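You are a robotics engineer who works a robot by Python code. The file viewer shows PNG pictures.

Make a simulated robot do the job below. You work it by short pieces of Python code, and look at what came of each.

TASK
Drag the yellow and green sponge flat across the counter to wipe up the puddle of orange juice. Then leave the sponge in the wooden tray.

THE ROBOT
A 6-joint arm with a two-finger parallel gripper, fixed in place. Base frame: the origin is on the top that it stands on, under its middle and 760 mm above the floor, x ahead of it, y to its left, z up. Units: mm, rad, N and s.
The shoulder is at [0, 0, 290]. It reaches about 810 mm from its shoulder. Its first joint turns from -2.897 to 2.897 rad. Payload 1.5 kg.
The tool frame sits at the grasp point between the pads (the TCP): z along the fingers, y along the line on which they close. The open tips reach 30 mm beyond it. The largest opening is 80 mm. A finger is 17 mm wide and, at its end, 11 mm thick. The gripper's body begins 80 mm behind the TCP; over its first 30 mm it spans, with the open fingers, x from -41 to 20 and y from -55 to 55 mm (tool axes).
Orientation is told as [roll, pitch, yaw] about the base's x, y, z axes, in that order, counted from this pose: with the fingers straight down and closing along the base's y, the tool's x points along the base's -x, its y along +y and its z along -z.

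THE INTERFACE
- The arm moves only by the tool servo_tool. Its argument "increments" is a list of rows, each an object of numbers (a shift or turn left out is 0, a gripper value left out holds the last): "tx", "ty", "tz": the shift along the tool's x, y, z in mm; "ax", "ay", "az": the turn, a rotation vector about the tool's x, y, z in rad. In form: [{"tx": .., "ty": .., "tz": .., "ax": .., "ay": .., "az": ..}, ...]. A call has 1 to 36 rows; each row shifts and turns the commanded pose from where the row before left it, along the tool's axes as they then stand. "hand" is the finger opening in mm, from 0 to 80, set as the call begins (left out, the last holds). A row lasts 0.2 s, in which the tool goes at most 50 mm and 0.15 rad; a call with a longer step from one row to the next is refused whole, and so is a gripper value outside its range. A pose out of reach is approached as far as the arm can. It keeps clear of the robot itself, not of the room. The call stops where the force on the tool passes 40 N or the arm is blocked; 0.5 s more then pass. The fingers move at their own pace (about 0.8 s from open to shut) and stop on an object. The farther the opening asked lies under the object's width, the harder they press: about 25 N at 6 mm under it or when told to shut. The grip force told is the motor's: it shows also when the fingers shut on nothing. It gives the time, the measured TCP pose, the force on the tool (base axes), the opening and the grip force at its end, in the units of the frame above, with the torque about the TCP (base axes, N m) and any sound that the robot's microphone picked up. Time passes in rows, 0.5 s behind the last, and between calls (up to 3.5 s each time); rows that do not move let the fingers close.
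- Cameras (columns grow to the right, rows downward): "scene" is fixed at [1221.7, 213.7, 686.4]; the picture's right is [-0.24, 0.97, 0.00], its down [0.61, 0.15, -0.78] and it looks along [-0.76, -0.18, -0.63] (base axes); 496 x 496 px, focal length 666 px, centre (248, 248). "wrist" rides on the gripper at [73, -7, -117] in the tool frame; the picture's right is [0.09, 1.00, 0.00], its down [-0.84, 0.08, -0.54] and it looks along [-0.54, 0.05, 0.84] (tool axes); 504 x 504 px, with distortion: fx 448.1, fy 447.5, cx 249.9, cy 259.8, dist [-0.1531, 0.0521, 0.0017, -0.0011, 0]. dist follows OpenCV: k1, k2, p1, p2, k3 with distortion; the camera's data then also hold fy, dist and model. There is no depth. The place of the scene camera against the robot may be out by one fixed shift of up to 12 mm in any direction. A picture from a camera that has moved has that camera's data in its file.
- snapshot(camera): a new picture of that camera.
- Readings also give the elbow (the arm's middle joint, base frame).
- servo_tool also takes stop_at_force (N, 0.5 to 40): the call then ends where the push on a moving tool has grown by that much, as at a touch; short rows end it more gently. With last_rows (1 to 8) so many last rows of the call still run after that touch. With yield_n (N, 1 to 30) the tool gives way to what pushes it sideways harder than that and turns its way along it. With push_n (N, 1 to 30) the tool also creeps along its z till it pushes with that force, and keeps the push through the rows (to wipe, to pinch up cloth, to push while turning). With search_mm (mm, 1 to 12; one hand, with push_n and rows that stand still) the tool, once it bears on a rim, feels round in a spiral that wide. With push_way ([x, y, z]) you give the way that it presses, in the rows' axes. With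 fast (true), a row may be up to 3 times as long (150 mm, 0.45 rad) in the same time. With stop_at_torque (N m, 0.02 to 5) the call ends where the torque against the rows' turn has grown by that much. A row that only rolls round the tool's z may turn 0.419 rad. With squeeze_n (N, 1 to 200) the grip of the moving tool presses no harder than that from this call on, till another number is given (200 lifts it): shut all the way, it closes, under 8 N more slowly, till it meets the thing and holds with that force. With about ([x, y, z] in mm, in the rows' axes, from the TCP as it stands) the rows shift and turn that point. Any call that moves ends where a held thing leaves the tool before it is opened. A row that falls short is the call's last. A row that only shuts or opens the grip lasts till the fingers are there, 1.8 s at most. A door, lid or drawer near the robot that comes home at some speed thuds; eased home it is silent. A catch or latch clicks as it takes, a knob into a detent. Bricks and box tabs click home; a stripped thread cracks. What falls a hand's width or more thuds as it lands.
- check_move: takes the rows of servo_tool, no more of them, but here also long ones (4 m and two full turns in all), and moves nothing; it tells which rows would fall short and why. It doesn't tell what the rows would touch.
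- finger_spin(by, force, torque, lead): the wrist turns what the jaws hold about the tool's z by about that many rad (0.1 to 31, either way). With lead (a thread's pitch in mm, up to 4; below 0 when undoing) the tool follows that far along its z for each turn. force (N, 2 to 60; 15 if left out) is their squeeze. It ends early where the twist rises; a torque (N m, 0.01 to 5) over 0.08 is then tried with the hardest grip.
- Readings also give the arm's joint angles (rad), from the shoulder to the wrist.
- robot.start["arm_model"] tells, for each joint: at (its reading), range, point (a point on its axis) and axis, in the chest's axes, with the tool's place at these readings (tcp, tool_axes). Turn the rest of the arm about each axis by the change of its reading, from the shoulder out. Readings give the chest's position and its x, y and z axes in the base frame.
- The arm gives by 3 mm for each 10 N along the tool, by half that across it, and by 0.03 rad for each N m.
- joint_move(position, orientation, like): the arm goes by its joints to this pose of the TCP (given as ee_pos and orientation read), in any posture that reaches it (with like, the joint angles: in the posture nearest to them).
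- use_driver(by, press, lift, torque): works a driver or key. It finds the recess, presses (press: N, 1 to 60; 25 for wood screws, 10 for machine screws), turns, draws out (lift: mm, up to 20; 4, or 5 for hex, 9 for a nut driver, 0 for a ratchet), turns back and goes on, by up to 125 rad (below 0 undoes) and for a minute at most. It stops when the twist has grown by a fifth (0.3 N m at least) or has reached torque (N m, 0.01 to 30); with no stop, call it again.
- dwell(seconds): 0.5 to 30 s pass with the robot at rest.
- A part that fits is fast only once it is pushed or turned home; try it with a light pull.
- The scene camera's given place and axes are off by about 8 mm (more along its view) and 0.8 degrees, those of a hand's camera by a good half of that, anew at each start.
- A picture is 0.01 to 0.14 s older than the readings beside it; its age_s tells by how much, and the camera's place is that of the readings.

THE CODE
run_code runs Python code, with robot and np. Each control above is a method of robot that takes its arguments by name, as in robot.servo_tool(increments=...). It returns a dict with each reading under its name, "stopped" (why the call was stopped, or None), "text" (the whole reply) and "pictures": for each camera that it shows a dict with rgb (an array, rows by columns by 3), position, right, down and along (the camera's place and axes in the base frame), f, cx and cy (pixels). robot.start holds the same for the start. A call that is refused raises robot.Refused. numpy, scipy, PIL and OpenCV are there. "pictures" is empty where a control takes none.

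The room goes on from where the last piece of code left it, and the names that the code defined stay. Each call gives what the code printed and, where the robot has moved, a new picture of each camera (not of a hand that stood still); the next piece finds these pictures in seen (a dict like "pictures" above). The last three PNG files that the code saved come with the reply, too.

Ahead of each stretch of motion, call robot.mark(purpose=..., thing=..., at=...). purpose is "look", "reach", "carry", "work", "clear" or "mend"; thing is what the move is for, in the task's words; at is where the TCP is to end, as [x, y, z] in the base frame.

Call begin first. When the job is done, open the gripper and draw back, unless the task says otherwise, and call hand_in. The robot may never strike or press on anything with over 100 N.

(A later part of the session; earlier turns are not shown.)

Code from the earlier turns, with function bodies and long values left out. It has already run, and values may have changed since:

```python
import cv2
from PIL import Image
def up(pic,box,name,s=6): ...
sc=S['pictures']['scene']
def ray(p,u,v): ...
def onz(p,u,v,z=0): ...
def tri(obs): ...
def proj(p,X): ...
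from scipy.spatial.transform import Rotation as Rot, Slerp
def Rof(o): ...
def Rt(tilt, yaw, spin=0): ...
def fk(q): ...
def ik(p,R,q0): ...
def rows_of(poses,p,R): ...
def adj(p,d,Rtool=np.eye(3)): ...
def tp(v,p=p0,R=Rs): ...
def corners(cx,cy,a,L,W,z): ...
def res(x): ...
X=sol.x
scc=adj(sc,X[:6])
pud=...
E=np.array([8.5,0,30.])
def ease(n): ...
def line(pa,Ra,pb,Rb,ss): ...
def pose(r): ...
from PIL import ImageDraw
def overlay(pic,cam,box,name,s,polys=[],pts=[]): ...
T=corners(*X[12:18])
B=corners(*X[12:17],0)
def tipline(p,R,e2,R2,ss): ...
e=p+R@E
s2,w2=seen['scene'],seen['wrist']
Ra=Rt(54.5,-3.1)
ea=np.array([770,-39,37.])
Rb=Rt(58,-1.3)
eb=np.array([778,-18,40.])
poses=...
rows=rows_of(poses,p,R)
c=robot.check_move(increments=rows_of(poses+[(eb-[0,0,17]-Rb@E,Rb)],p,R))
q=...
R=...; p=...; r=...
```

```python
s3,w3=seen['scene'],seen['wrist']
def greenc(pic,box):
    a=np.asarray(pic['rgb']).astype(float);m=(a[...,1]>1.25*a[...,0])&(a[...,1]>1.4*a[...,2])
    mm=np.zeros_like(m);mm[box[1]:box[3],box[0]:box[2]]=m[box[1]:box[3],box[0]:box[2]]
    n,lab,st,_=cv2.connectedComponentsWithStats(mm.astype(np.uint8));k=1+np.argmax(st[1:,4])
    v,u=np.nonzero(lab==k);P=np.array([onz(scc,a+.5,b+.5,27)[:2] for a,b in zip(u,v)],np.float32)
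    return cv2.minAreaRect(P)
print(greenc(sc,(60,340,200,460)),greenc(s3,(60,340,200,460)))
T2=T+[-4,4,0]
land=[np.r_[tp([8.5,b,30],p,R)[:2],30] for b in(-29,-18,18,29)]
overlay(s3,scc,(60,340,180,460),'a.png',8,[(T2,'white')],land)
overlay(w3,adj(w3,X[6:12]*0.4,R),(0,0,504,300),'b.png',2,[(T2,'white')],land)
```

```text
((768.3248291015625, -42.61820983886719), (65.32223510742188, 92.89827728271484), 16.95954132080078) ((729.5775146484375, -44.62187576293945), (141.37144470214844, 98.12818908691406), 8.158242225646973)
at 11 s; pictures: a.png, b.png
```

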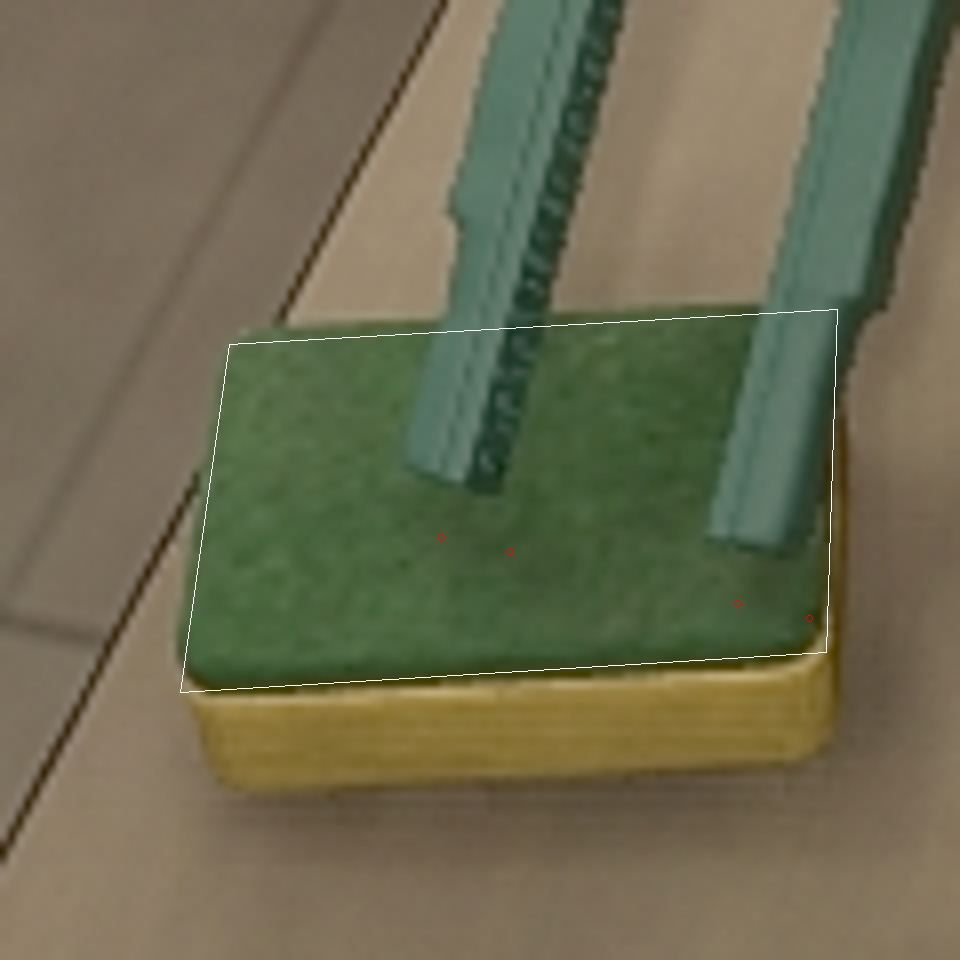

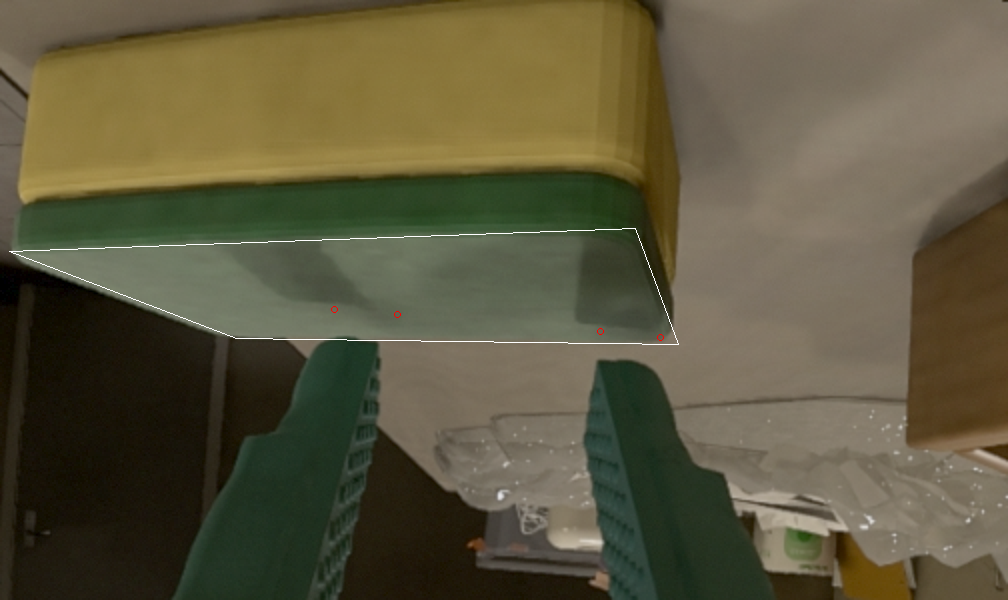

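```python
for dx in (7,6,5,4,3,2,0):
    rows=rows_of([(p+[dx*0.4,-0.5,0],R),(p+[dx*0.85,-1,-1],R),(p+[dx,-1,-4],R),(p+[dx,-1,-8],R),(p+[dx,-1,-11],R)],p,R)
    c=robot.check_move(increments=rows);print(dx,c['text'],ik(p+[dx,-1,-8],R,r['joint angles']))
    if 'every row' in c['text']:break
robot.mark(purpose='reach',thing='yellow and green sponge',at=(p+[dx,-1,-7]).tolist())
r=robot.servo_tool(increments=rows,hand=20,stop_at_force=2.5);print(r['text']);p,R=pose(r);print(p+R@E)
```

```text
7 every row is in reach (array([ 0.02,  1.67,  0.  ,  0.21, -0.08,  0.31, -0.07]), np.float64(1.6458636411509429))
time: 12.6
ee_pos: [760.5, -17.9, 53.9]
orientation: [-0.014, -1.002, -0.014]
wrist_force: [0.1, 0.4, 1.4]
moment: [0.01, -0.05, 0.02]
width: 19.9
grip_force: 0.2
joint angles: [0.021, 1.663, 0.0, 0.223, -0.103, 0.295, -0.051]
elbow: [294.5, -6.1, 235.5]
joints allow a turn about the tool's z of: [2.967, -2.967]
chest position: [-0.0, 0.0, 289.2]
chest axes: [[1.0, 0.0, 0.0001], [0.0, 1.0, 0.0], [-0.0001, 0.0, 1.0]]
stopped in row 5: the force on the tool changed by as much as was asked; the commanded pose now lies on the row's line, as far along as the tool got
[781.19 -18.61  30.58]
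at 13 s; pictures: scene, wrist
```

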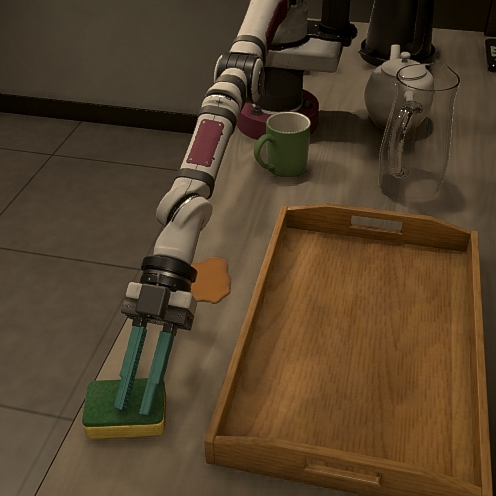

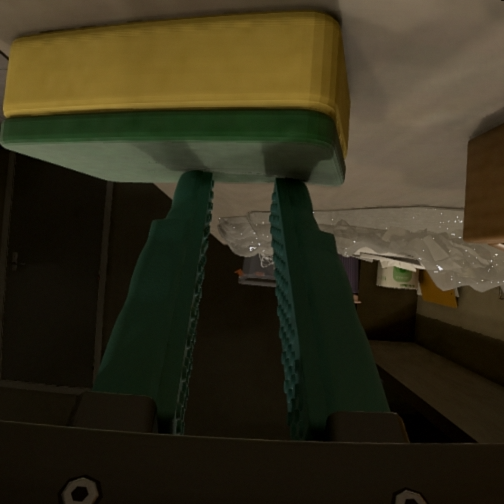

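```python
e=p+R@E
poses=[(p,R)]+tipline(p,R,e+[-24,0,-1],Rt(51.5,-1.4),ease(8))
rows=rows_of(poses,p,R)
print(robot.check_move(increments=rows)['text'])
robot.mark(purpose='work',thing='yellow and green sponge',at=poses[-1][0].tolist())
r=robot.servo_tool(increments=rows,push_n=3,push_way=(R.T@[0,0,-1.]).tolist());print(r['text']);p,R=pose(r);print(p+R@E)
def snap(c): return robot.snapshot(camera=c)['pictures'][c]
s4,w4=snap('scene'),snap('wrist')
T2=T+[-5,3,0];B2=B+[-5,3,0]
overlay(s4,scc,(60,340,180,460),'a.png',8,[(T2,'white'),(B2,'blue')],[])
overlay(w4,adj(w4,X[6:12]*0.4,R),(0,0,504,300),'b.png',2,[(T2,'white'),(B2,'blue')],[])
```

```text
every row is in reach
time: 14.7
ee_pos: [739.1, -17.3, 53.4]
orientation: [-0.006, -0.908, -0.017]
wrist_force: [2.3, -0.6, 3.2]
moment: [0.0, -0.12, 0.0]
width: 19.9
grip_force: 0.1
joint angles: [0.024, 1.447, 0.0, 0.614, -0.061, 0.201, -0.044]
elbow: [301.6, -5.8, 295.9]
joints allow a turn about the tool's z of: [3.142, -2.967]
chest position: [-0.0, 0.0, 289.2]
chest axes: [[1.0, 0.0, 0.0001], [0.0, 1.0, 0.0], [-0.0001, 0.0, 1.0]]
[757.51 -17.79  28.24]
at 15 s; pictures: scene, wrist, a.png, b.png
```

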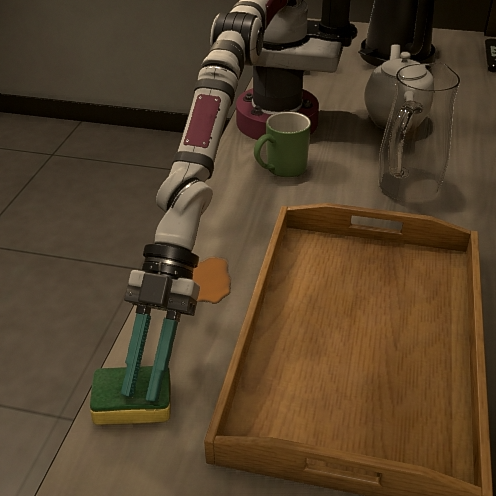

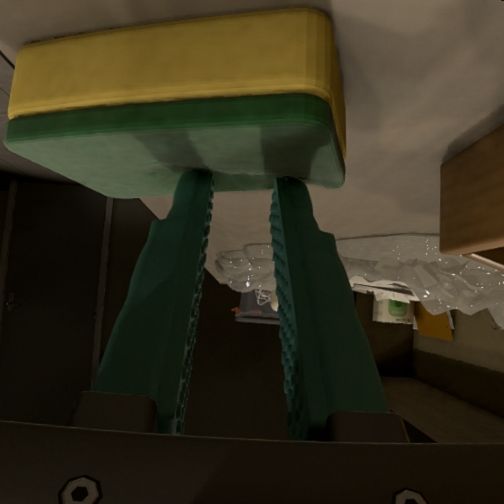

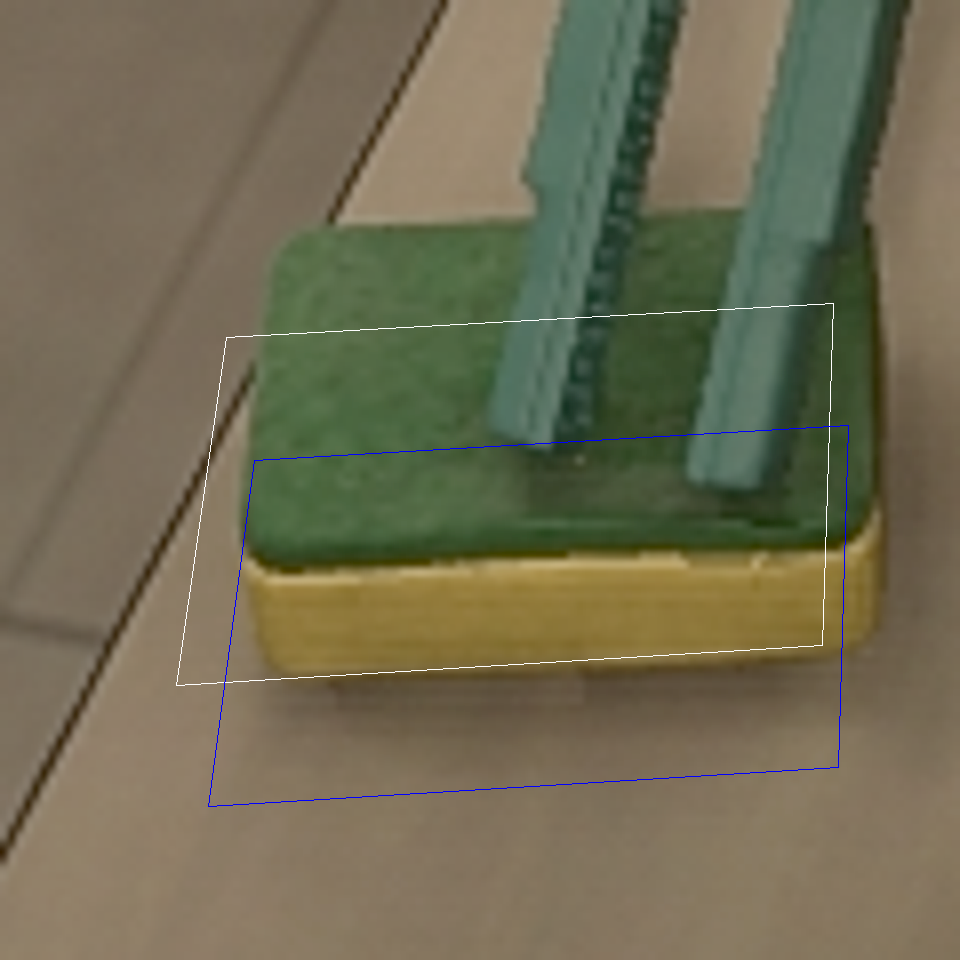

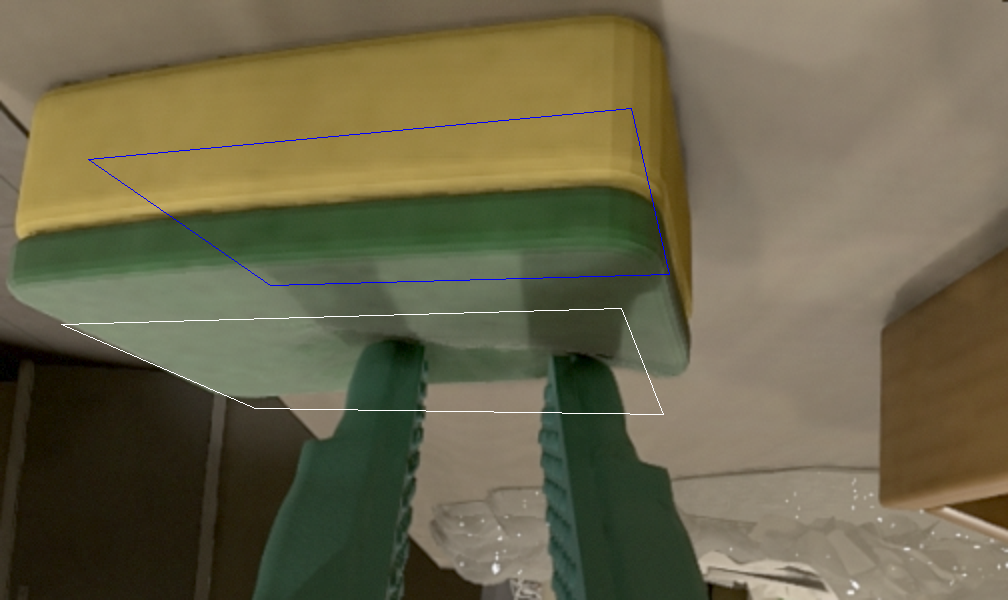

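```python
def trap(n,k=4):
    v=np.minimum(1,np.minimum((np.arange(n)+0.5)/k,(n-np.arange(n)-0.5)/k));return np.cumsum(v)/v.sum()
e=p+R@E
poses=tipline(p,R,np.array([591,3,e[2]]),Rt(16,-15),trap(26))
rows=rows_of(poses,p,R)
c=robot.check_move(increments=rows);print(c['text'])
q=r['joint angles']
for a,b in poses[::4]:
    q,er=ik(a,b,q);print(q,round(er,2))
if 'every row' in c['text']:
    robot.mark(purpose='work',thing='yellow and green sponge',at=poses[-1][0].tolist())
    r=robot.servo_tool(increments=rows,push_n=3.5,push_way=(R.T@[0,0,-1.]).tolist());print(r['text']);p,R=pose(r);print(p+R@E)
    s5,w5=snap('scene'),snap('wrist')
    T2=corners(571,-12,0,93,64,30);B2=corners(571,-12,0,93,64,0)
    overlay(s5,scc,(120,230,260,370),'a.png',7,[(T2,'white'),(B2,'blue')],[])
    overlay(w5,adj(w5,X[6:12]*0.4,R),(0,0,504,400),'b.png',2,[(T2,'white'),(B2,'blue')],[])
```

```text
every row is in reach
[ 0.02  1.44  0.    0.63 -0.06  0.19 -0.04] 0.0
[ 0.01  1.34  0.    0.77 -0.19  0.24  0.1 ] 0.0
[-0.    1.25  0.    0.89 -0.27  0.34  0.18] 0.0
[-0.01  1.19  0.    0.97 -0.31  0.47  0.19] 0.0
[-0.02  1.14  0.    1.01 -0.32  0.61  0.18] 0.0
[-0.03  1.11  0.    1.04 -0.34  0.75  0.17] 0.0
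[-0.04  1.09  0.    1.05 -0.34  0.85  0.15] 0.0
time: 20.2
ee_pos: [591.7, 3.0, 63.3]
orientation: [-0.001, -0.273, -0.267]
wrist_force: [0.0, -0.7, 0.7]
moment: [-0.03, 0.05, -0.01]
width: 19.9
grip_force: 0.1
joint angles: [-0.035, 1.089, 0.0, 1.042, -0.347, 0.876, 0.145]
elbow: [280.7, 11.7, 404.6]
joints allow a turn about the tool's z of: [2.793, -3.142]
chest position: [-0.0, 0.0, 289.2]
chest axes: [[1.0, 0.0, 0.0], [0.0, 1.0, 0.0], [0.0, 0.0, 1.0]]
[591.6    3.    32.12]
at 20 s; pictures: scene, wrist, a.png, b.png
```

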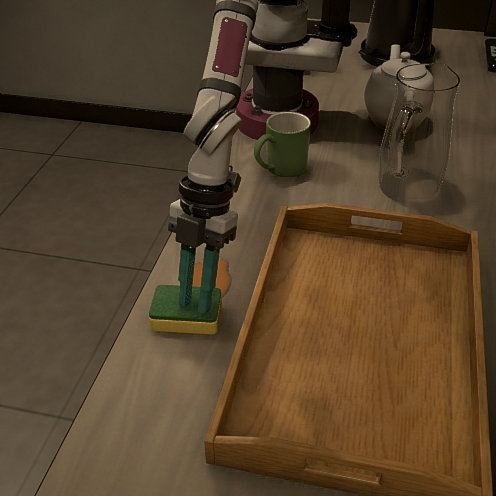

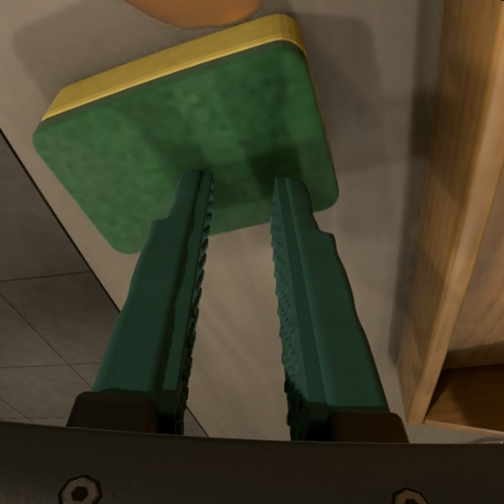

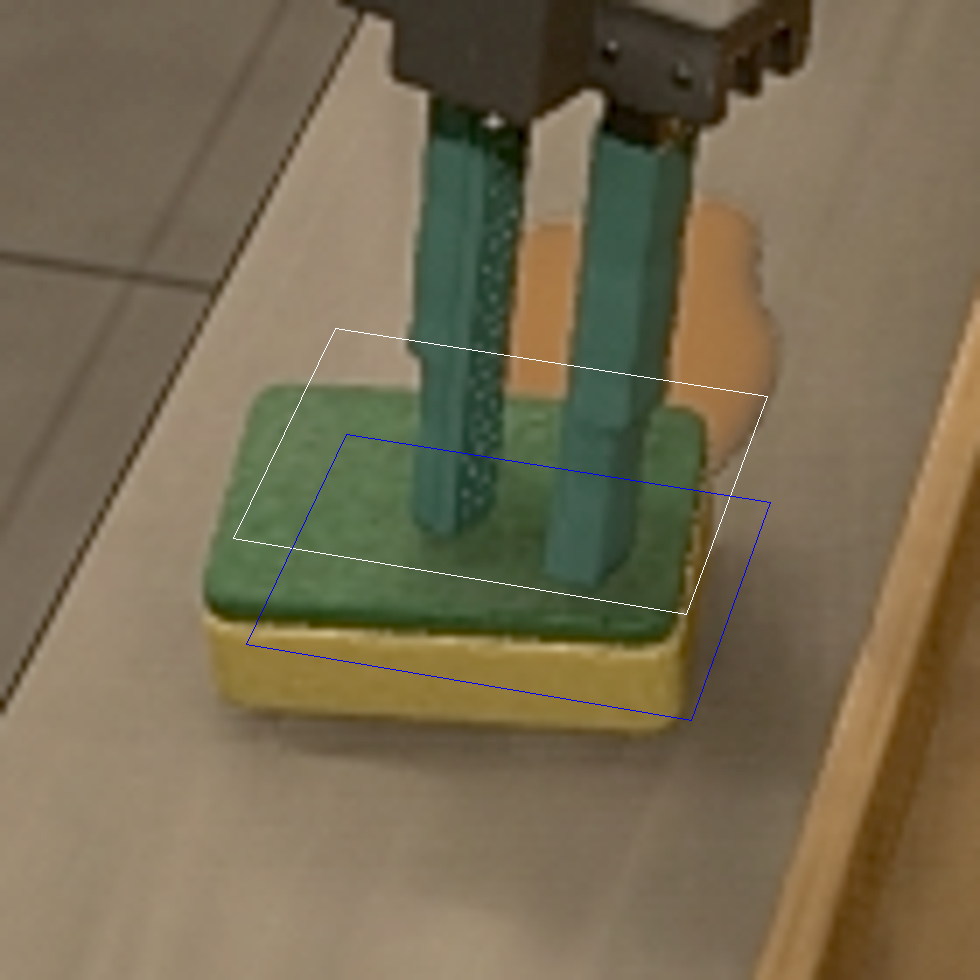

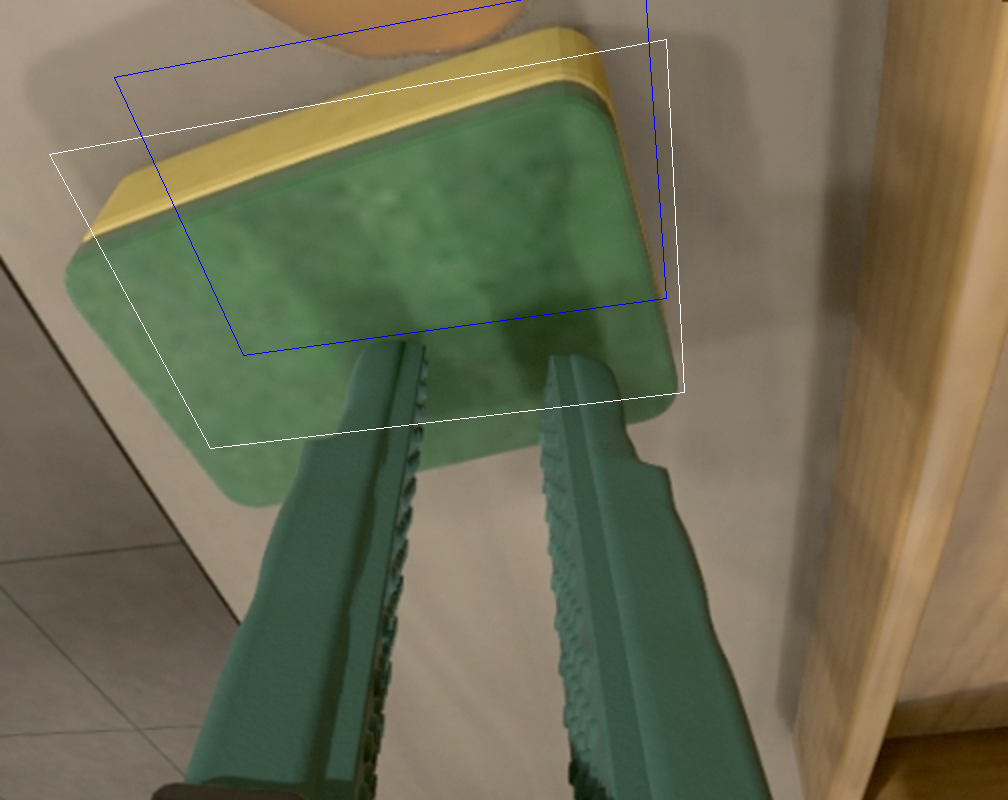

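```python
w5c=adj(w5,X[6:12]*0.4,R)
cs=np.array([onz(scc,120+u/7,230+v/7,29) for u,v in [(256,381),(712,405),(680,630),(200,600)]])
cw=np.array([onz(w5c,u/2,v/2,29) for u,v in [(55,265),(606,82),(685,410),(240,518)]])
for C in (cs,cw):
    d=(C[1]+C[2]-C[0]-C[3])/2;w=(C[2]+C[3]-C[0]-C[1])/2
    print(C[:,:2].tolist(),C.mean(0),np.linalg.norm(d),np.linalg.norm(w),np.degrees(np.arctan2(-d[0],d[1])),np.degrees(np.arctan2(w[1],w[0])))
print('puddle end',[onz(w5c,u/2,v/2) for u,v in [(250,0),(370,57),(470,45),(528,0)]])
print('tray foot',[onz(w5c,u/2,v/2) for u,v in [(888,0),(795,730)]],'edge',[onz(w5c,u/2,v/2) for u,v in [(0,260),(240,620)]])
for x,t in [(583,2),(585,2.5),(586,3),(587,4)]:
    Rg=Rt(t,-2,-80);print(x,t,robot.check_move(increments=rows_of([([x,-19,76],Rg),([x,-19,40],Rg)],p,R))['text'],ik(np.array([x,-19,40.]),Rg,[0.03,1.4,0,0.45,-0.45,1.54,0.92]))
```

```text
[[557.0931380026778, -69.76048007944385], [542.9191704922465, 23.72303456614867], [606.5680763801342, 34.08629903255337], [619.8516498725559, -59.573029189479854]] [581.61 -17.88  29.  ] 94.57319942047565 64.03352084229941 8.346865932891022 9.23408581340868
[[557.9856494347166, -68.69053369780637], [544.2025241876864, 25.79396849044263], [608.2735861468304, 34.63306887329999], [624.8038020304131, -61.24376409925745]] [583.82 -17.38  29.  ] 96.37989491422185 65.94925330857488 9.047873353421561 7.092566976663056
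puddle end [array([531.57, -29.85,   0.  ]), array([544.79, -12.73,   0.  ]), array([545.81,   4.53,   0.  ]), array([540.05,  15.36,   0.  ])]
tray foot [array([547.91,  74.29,   0.  ]), array([795.66,  74.6 ,   0.  ])] edge [array([ 569.14, -100.94,    0.  ]), array([700.06, -99.19,   0.  ])]
583 2 every row is in reach (array([ 0.03,  1.36,  0.  ,  0.52, -0.42,  1.45,  0.98]), np.float64(1.3886049081443484e-13))
585 2.5 every row is in reach (array([ 0.03,  1.36,  0.  ,  0.52, -0.41,  1.44,  0.98]), np.float64(2.0495005279259876e-13))
586 3 every row is in reach (array([ 0.03,  1.35,  0.  ,  0.54, -0.41,  1.42,  0.99]), np.float64(3.2156977864796367e-13))
587 4 every row is in reach (array([ 0.03,  1.33,  0.  ,  0.59, -0.38,  1.36,  1.01]), np.float64(6.95810429357298e-13))
at 20 s; pictures: scene, wrist
```

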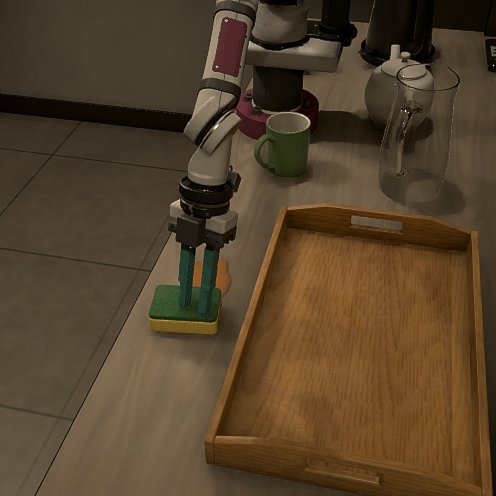

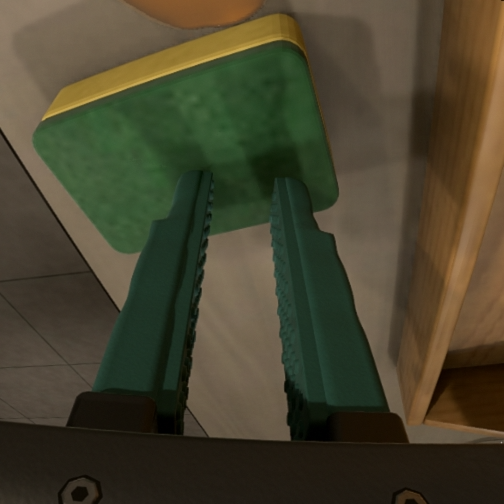

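```python
Rg=Rt(1.5,-2,-79.3);pg=np.array([582.,-18,40])
ss=trap(12,3)
poses=line(p,R,[582,-18,p[2]],Rg,ss)
zs=[69,75,79,81,82,82,82,81,79,76,73,71]
poses=[(np.r_[a[:2],z],b) for (a,b),z in zip(poses,zs)]
rows=rows_of(poses,p,R)
c=robot.check_move(increments=rows);print(c['text'])
if 'every row' in c['text']:
    robot.mark(purpose='reach',thing='yellow and green sponge',at=pg.tolist())
    r=robot.servo_tool(increments=rows,hand=80);print(r['text']);p,R=pose(r)
    s6,w6=snap('scene'),snap('wrist')
    T2=corners(582,-18,np.radians(8.7),93,64,30);B2=T2-[0,0,30]
    land=[np.r_[tp([a,b,30],p,R)[:2],30] for b in(-40,40) for a in(-8.5,8.5)]
    overlay(s6,scc,(120,230,260,370),'a.png',7,[(T2,'white')],land)
    overlay(w6,adj(w6,X[6:12]*0.4,R),(0,0,504,400),'b.png',2,[(T2,'white')],land)
```

```text
every row is in reach
time: 23.1
ee_pos: [580.9, -18.6, 70.8]
orientation: [0.019, 0.0, -1.422]
wrist_force: [-0.1, -0.1, 0.2]
moment: [-0.01, -0.01, -0.01]
width: 80.0
grip_force: 0.1
joint angles: [0.033, 1.323, 0.0, 0.494, -0.456, 1.553, 0.93]
elbow: [298.9, -9.6, 333.9]
joints allow a turn about the tool's z of: [2.094, -3.84]
chest position: [-0.0, 0.0, 289.2]
chest axes: [[1.0, 0.0, 0.0], [0.0, 1.0, 0.0], [0.0, 0.0, 1.0]]
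at 23 s; pictures: scene, wrist, a.png, b.png
```

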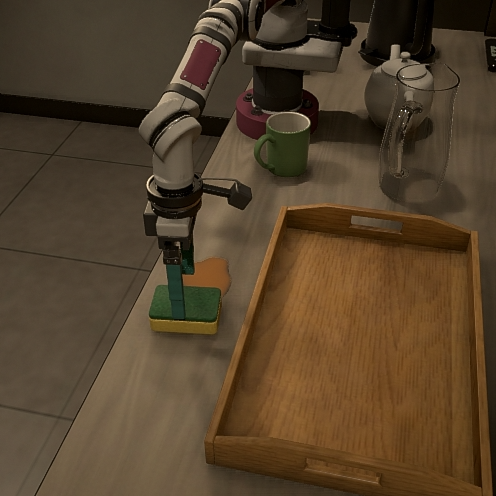

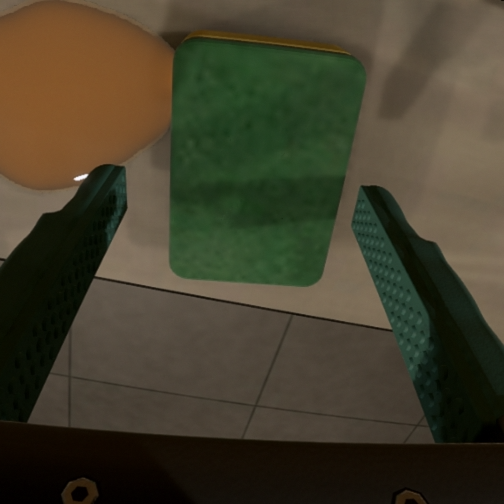

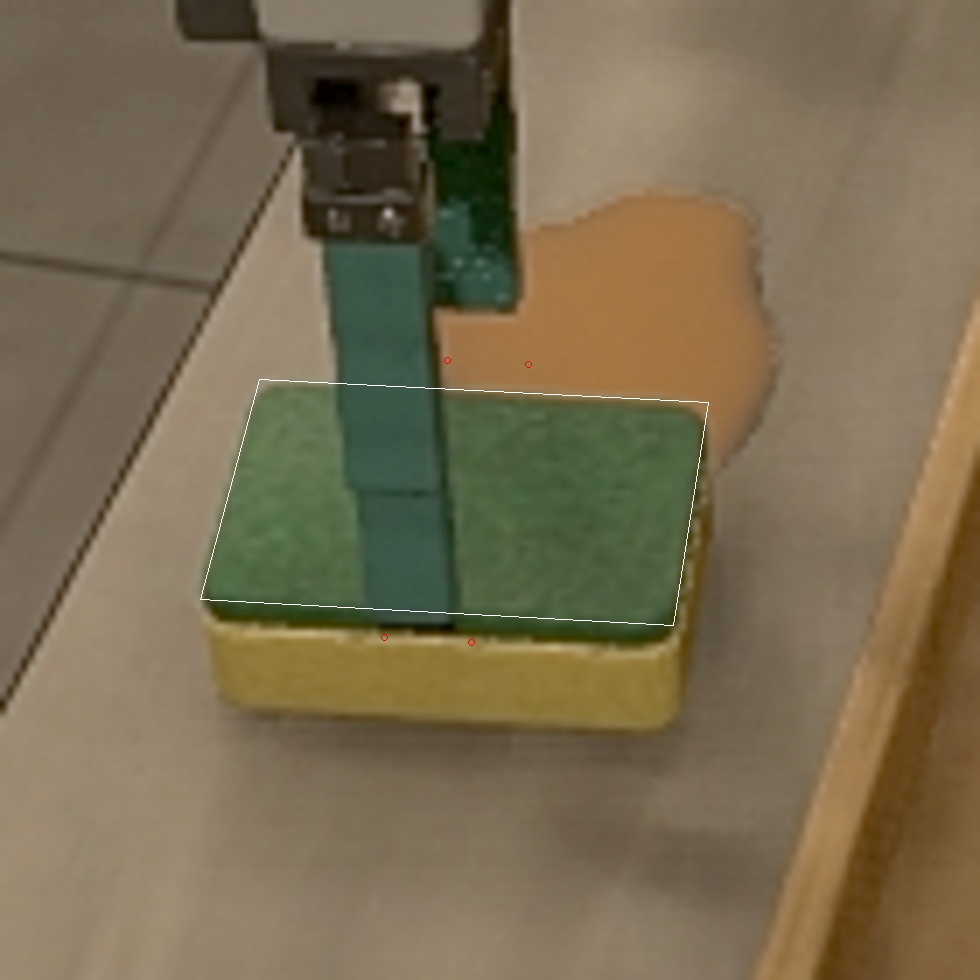

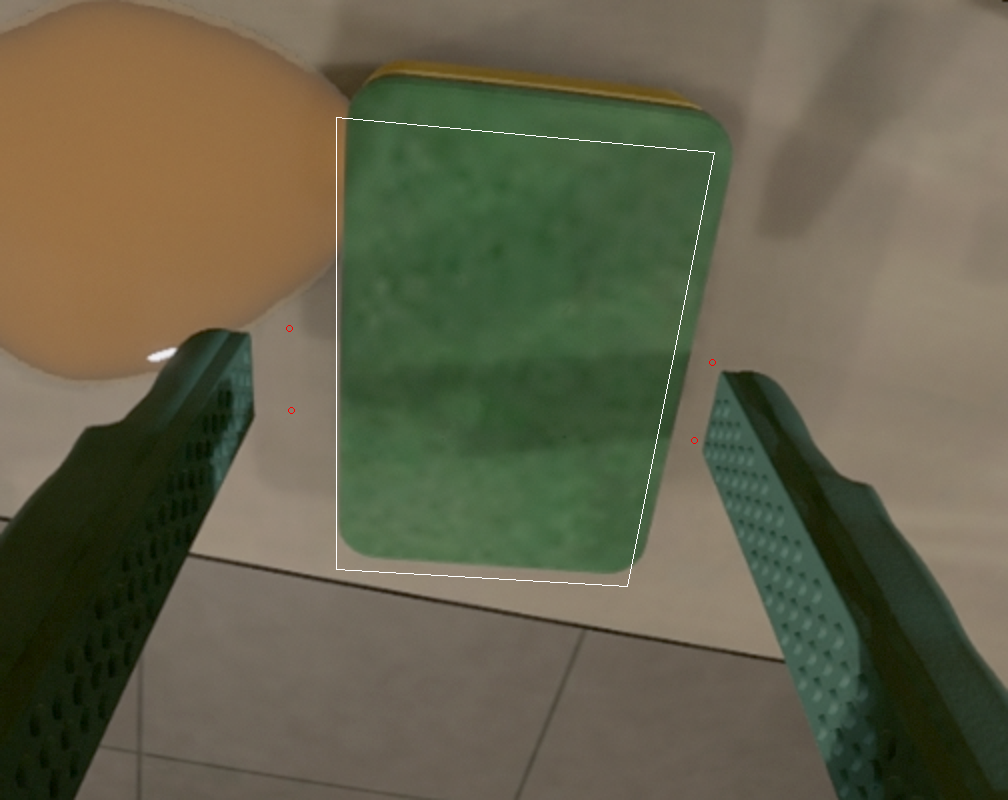

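```python
pg=np.array([583.,-15,41])
poses=[(np.array([582,-17.2,68.]),R),(np.array([582.8,-15.5,61.]),R),(np.array([583,-15,52.]),R),(np.array([583,-15,44.5]),R),(pg,R)]
rows=rows_of(poses,p,R)
c=robot.check_move(increments=rows);print(c['text'])
if 'every row' in c['text']:
    robot.mark(purpose='reach',thing='yellow and green sponge',at=pg.tolist())
    r=robot.servo_tool(increments=rows);print(r['text']);p,R=pose(r)
    if abs(r['wrist_force'][2])<2:
        r=robot.servo_tool(increments=[{'tz':0}]*2,hand=48,squeeze_n=12);print(r['text']);p,R=pose(r)
    s7,w7=snap('scene'),snap('wrist')
    overlay(s7,scc,(120,230,260,370),'a.png',7,[(T2,'white')],[])
    overlay(w7,adj(w7,X[6:12]*0.4,R),(0,0,504,400),'b.png',2,[(T2,'white')],[])
```

```text
every row is in reach
time: 24.3
ee_pos: [584.0, -15.0, 40.5]
orientation: [0.02, -0.002, -1.422]
wrist_force: [-0.4, 0.1, 0.5]
moment: [-0.01, -0.02, -0.03]
width: 80.0
grip_force: 0.0
joint angles: [0.024, 1.414, 0.0, 0.415, -0.45, 1.538, 0.944]
elbow: [299.9, -5.6, 307.0]
joints allow a turn about the tool's z of: [2.094, -3.84]
chest position: [-0.0, 0.0, 289.2]
chest axes: [[1.0, 0.0, 0.0], [0.0, 1.0, 0.0], [0.0, 0.0, 1.0]]
time: 26.9
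ee_pos: [584.3, -15.0, 40.9]
orientation: [0.023, -0.003, -1.415]
wrist_force: [-0.6, 0.6, 0.1]
mean force: [0.01, -0.12, 0.32]
moment: [0.01, 0.01, -0.01]
width: 49.5
grip_force: 5.2
joint angles: [0.026, 1.414, 0.0, 0.415, -0.449, 1.536, 0.939]
elbow: [299.9, -5.6, 307.0]
joints allow a turn about the tool's z of: [2.094, -3.84]
chest position: [-0.0, 0.0, 289.2]
chest axes: [[1.0, 0.0, 0.0], [0.0, 1.0, 0.0], [0.0, 0.0, 1.0]]
at 27 s; pictures: scene, wrist, a.png, b.png
```

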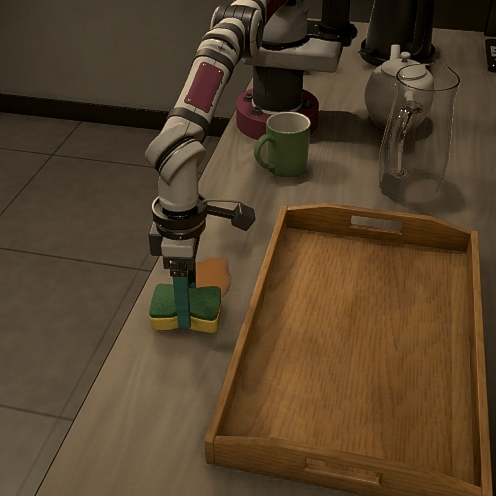

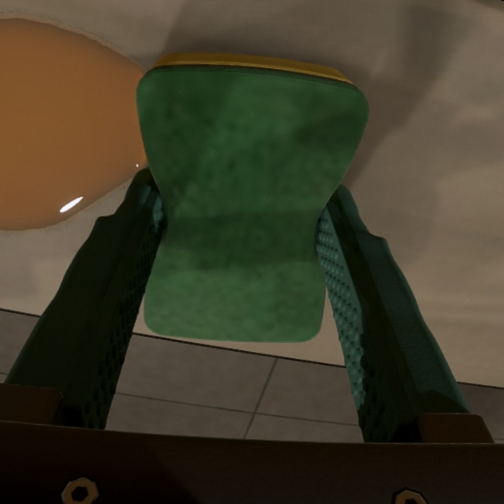

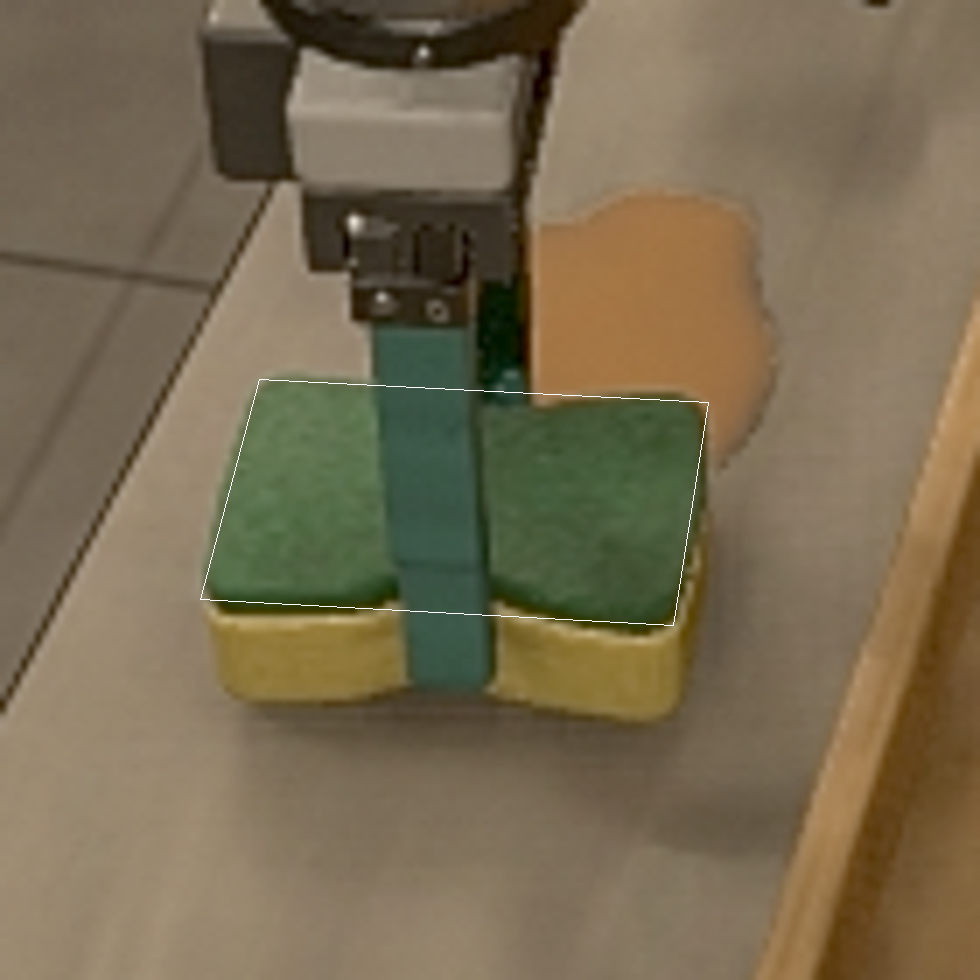

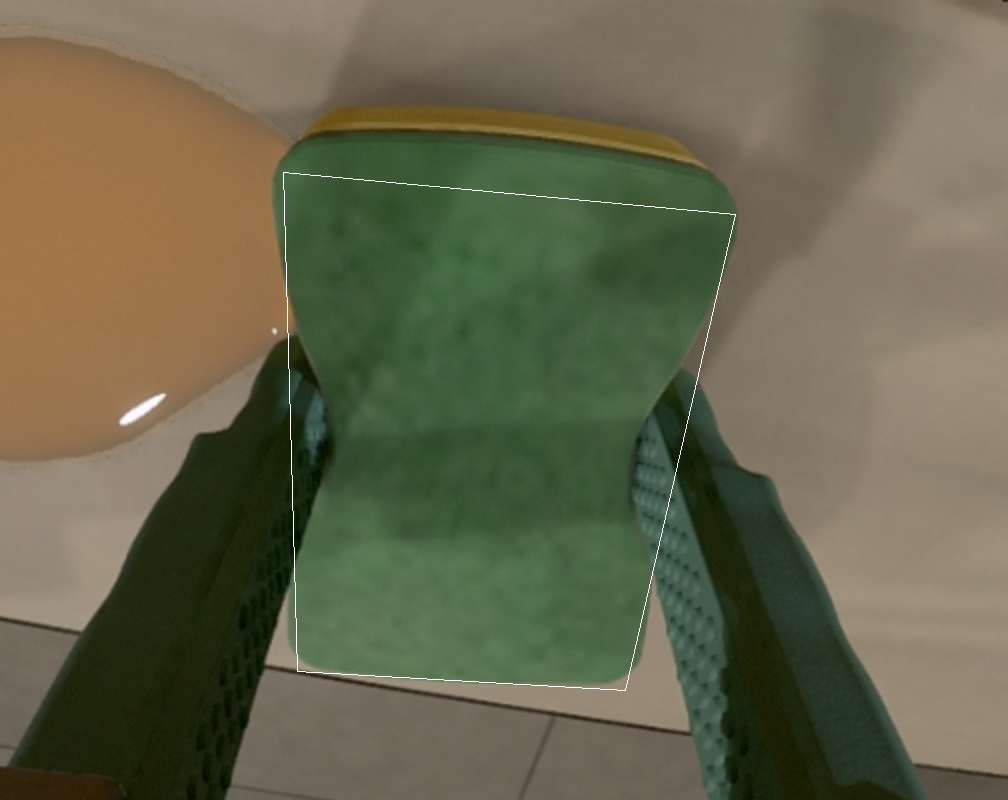

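```python
w7c=adj(w7,X[6:12]*0.4,R)
print('puddle y',onz(w7c,10,13),onz(w7c,15,233),'sponge ends',onz(w7c,250,54,1),onz(w7c,235,341,30))
Rw=Rot.from_euler('z',-8.7,degrees=True).as_matrix()@R
ss=trap(32,3)
poses=[(p,R)]*2
for s in ss:
    k=min(1,s*189/32);k=k*k*(3-2*k)
    poses.append((np.array([p[0]+(395-p[0])*s,p[1]+(-11-p[1])*k,p[2]]),line(p,R,p,Rw,[k])[0][1]))
rows=rows_of(poses,p,R)
c=robot.check_move(increments=rows);print(c['text'])
if 'every row' in c['text']:
    robot.mark(purpose='work',thing='puddle of orange juice',at=poses[-1][0].tolist())
    r=robot.servo_tool(increments=rows,push_n=4);print(r['text']);p,R=pose(r)
    s8,w8=snap('scene'),snap('wrist')
    overlay(s8,scc,(150,190,290,330),'a.png',7,[],list(pud))
    overlay(w8,adj(w8,X[6:12]*0.4,R),(0,0,504,400),'b.png',2,[],list(pud))
```

```text
puddle y [492.77  30.49   0.  ] [494.1 -54.2   0. ] sponge ends [572.05  34.67   1.  ] [590.27 -63.64  30.  ]
every row is in reach
time: 34.3
ee_pos: [396.4, -11.6, 36.9]
orientation: [0.031, -0.003, -1.567]
wrist_force: [1.5, 0.0, 4.5]
moment: [0.0, -0.09, -0.01]
width: 49.8
grip_force: 5.1
joint angles: [0.028, 0.744, 0.0, 1.883, -0.143, 0.562, 1.398]
elbow: [226.5, -6.9, 491.8]
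joints allow a turn about the tool's z of: [1.571, -4.363]
chest position: [-0.0, 0.0, 289.2]
chest axes: [[1.0, 0.0, 0.0001], [0.0, 1.0, 0.0], [-0.0001, 0.0, 1.0]]
at 34 s; pictures: scene, wrist, a.png, b.png
```

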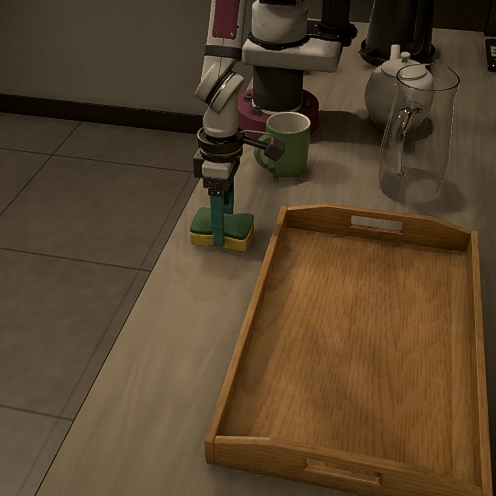

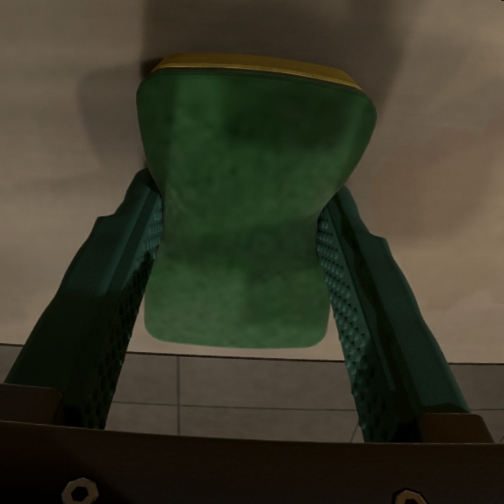

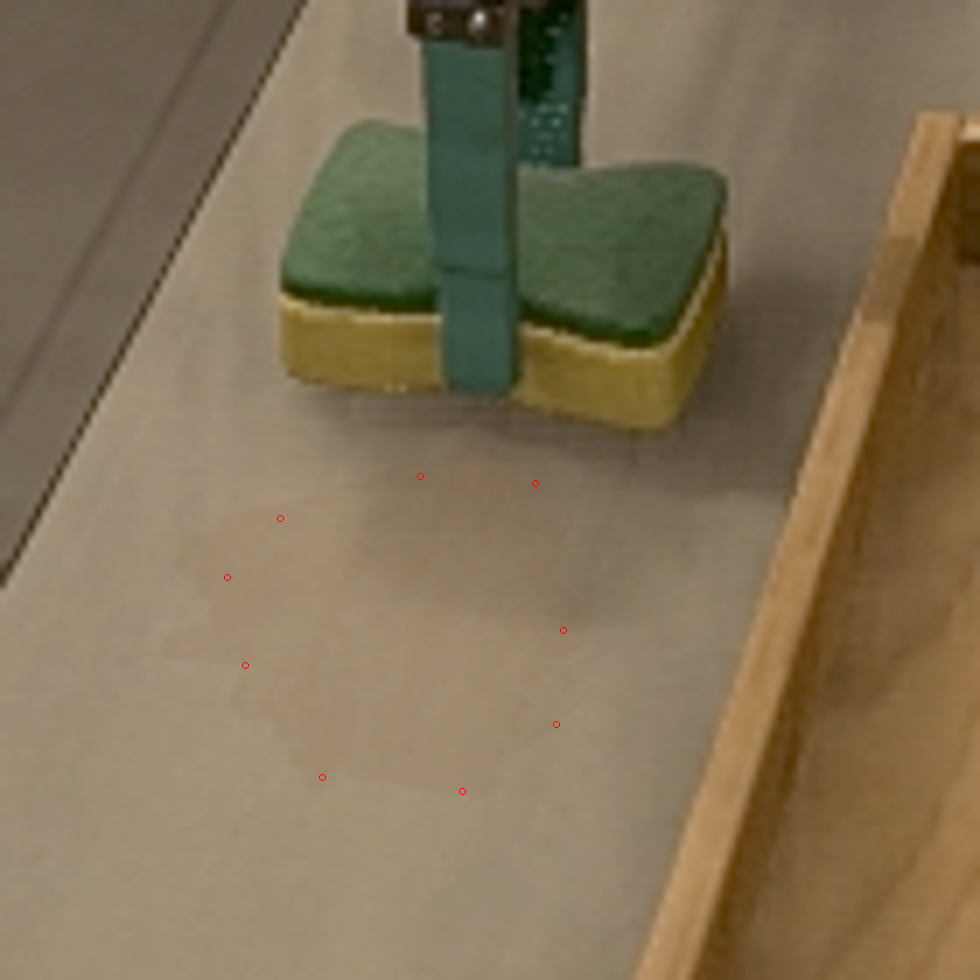

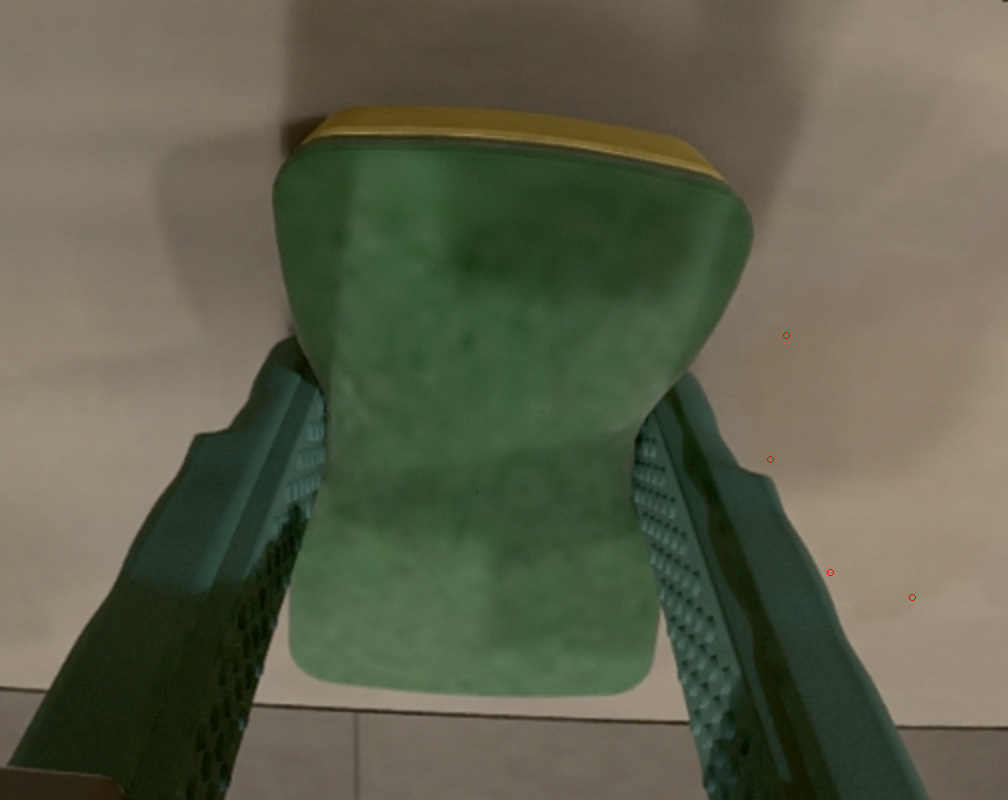

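```python
def avg(c,n=6): 
    ps=[snap(c) for _ in range(n)];q=dict(ps[-1]);q['rgb']=np.mean([np.asarray(a['rgb'],float) for a in ps],0);return q
gx,gy=np.meshgrid(np.arange(330,640,1.),np.arange(-110,90,1.),indexing='ij')
def plan(pic,cam):
    uv=proj(cam,np.stack([gx.ravel(),gy.ravel(),0*gx.ravel()],1)).reshape(*gx.shape,2).astype(np.float32)-0.5
    return cv2.remap(np.asarray(pic['rgb'],np.float32),uv[...,0],uv[...,1],cv2.INTER_LINEAR)
def film(pic,cam):
    a=cv2.GaussianBlur(plan(pic,cam),(0,0),1.5)+1e-3;return np.log(a[...,0]/a[...,1])
def show(ms,name):
    out=[]
    for m in ms:
        b=np.median(m[250:300,30:150]);im=Image.fromarray(np.clip((m-b+0.02)/0.1*255,0,255).astype(np.uint8)).resize((400,620)).convert('RGB')
        d=ImageDraw.Draw(im)
        for y in(-100,-50,0,50):d.line([((y+110)*2,0),((y+110)*2,620)],fill=(0,90,200));d.text(((y+110)*2+2,608),str(y),fill='red')
        for x in range(350,640,50):d.line([(0,(x-330)*2),(400,(x-330)*2)],fill=(0,90,200));d.text((0,(x-330)*2),str(x),fill='red')
        out.append(np.asarray(im))
    Image.fromarray(np.hstack(out)).save(name)
m0=film(sc,scc);m1=film(avg('scene'),scc);show([m0,m1],'a.png')
print([float(m[140:200,75:125].mean()-np.median(m[250:300,30:150])) for m in(m0,m1)])
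```

```text
[0.2969093918800354, 0.031585514545440674]
at 34 s; pictures: a.png
```

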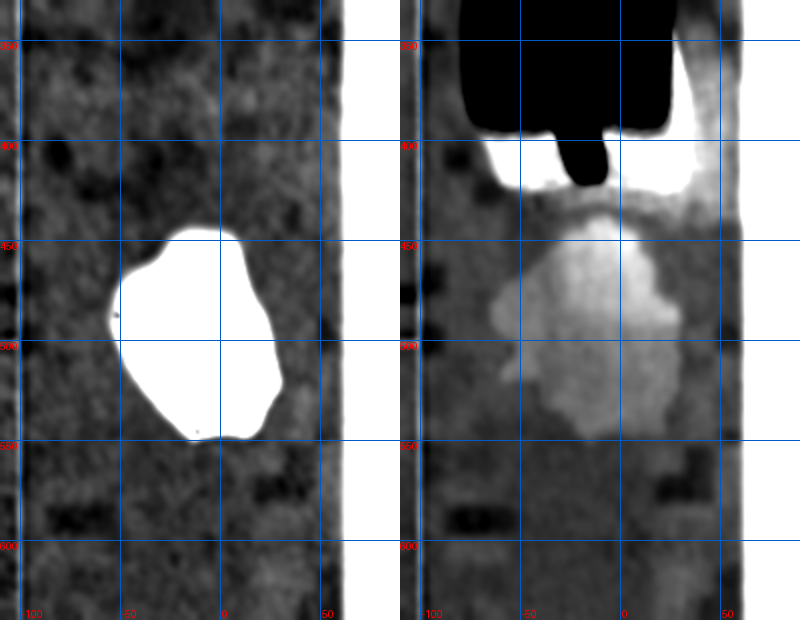

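```python
from scipy.interpolate import PchipInterpolator as PI
fy=PI([p[0],435,485,520,576],[p[1],-23,-23,-8,-8])
poses=[(np.array([x,float(fy(x)),p[2]]),R) for x in p[0]+(575-p[0])*trap(28,3)]
rows=rows_of(poses,p,R)
c=robot.check_move(increments=rows);print(c['text'])
if 'every row' in c['text']:
    robot.mark(purpose='work',thing='puddle of orange juice',at=poses[-1][0].tolist())
    r=robot.servo_tool(increments=rows,push_n=4);print(r['text']);p,R=pose(r)
    s9,w9=avg('scene'),avg('wrist')
    m2=film(s9,scc);show([m1,m2],'c.png')
    overlay(s9,scc,(140,210,280,350),'a.png',7,[],list(pud))
    overlay(w9,adj(w9,X[6:12]*0.4,R),(0,0,504,400),'b.png',2,[],list(pud))
```

```text
every row is in reach
time: 40.2
ee_pos: [572.4, -7.3, 36.3]
orientation: [0.02, 0.0, -1.568]
wrist_force: [-2.4, -0.3, 4.6]
moment: [0.02, 0.11, 0.01]
width: 49.6
grip_force: 4.8
joint angles: [0.012, 1.307, 0.0, 0.653, -0.391, 1.375, 1.168]
elbow: [297.7, -4.7, 340.2]
joints allow a turn about the tool's z of: [1.745, -4.189]
chest position: [-0.0, 0.0, 289.2]
chest axes: [[1.0, 0.0, 0.0001], [0.0, 1.0, 0.0], [-0.0001, 0.0, 1.0]]
at 40 s; pictures: scene, wrist, c.png, a.png, b.png
```

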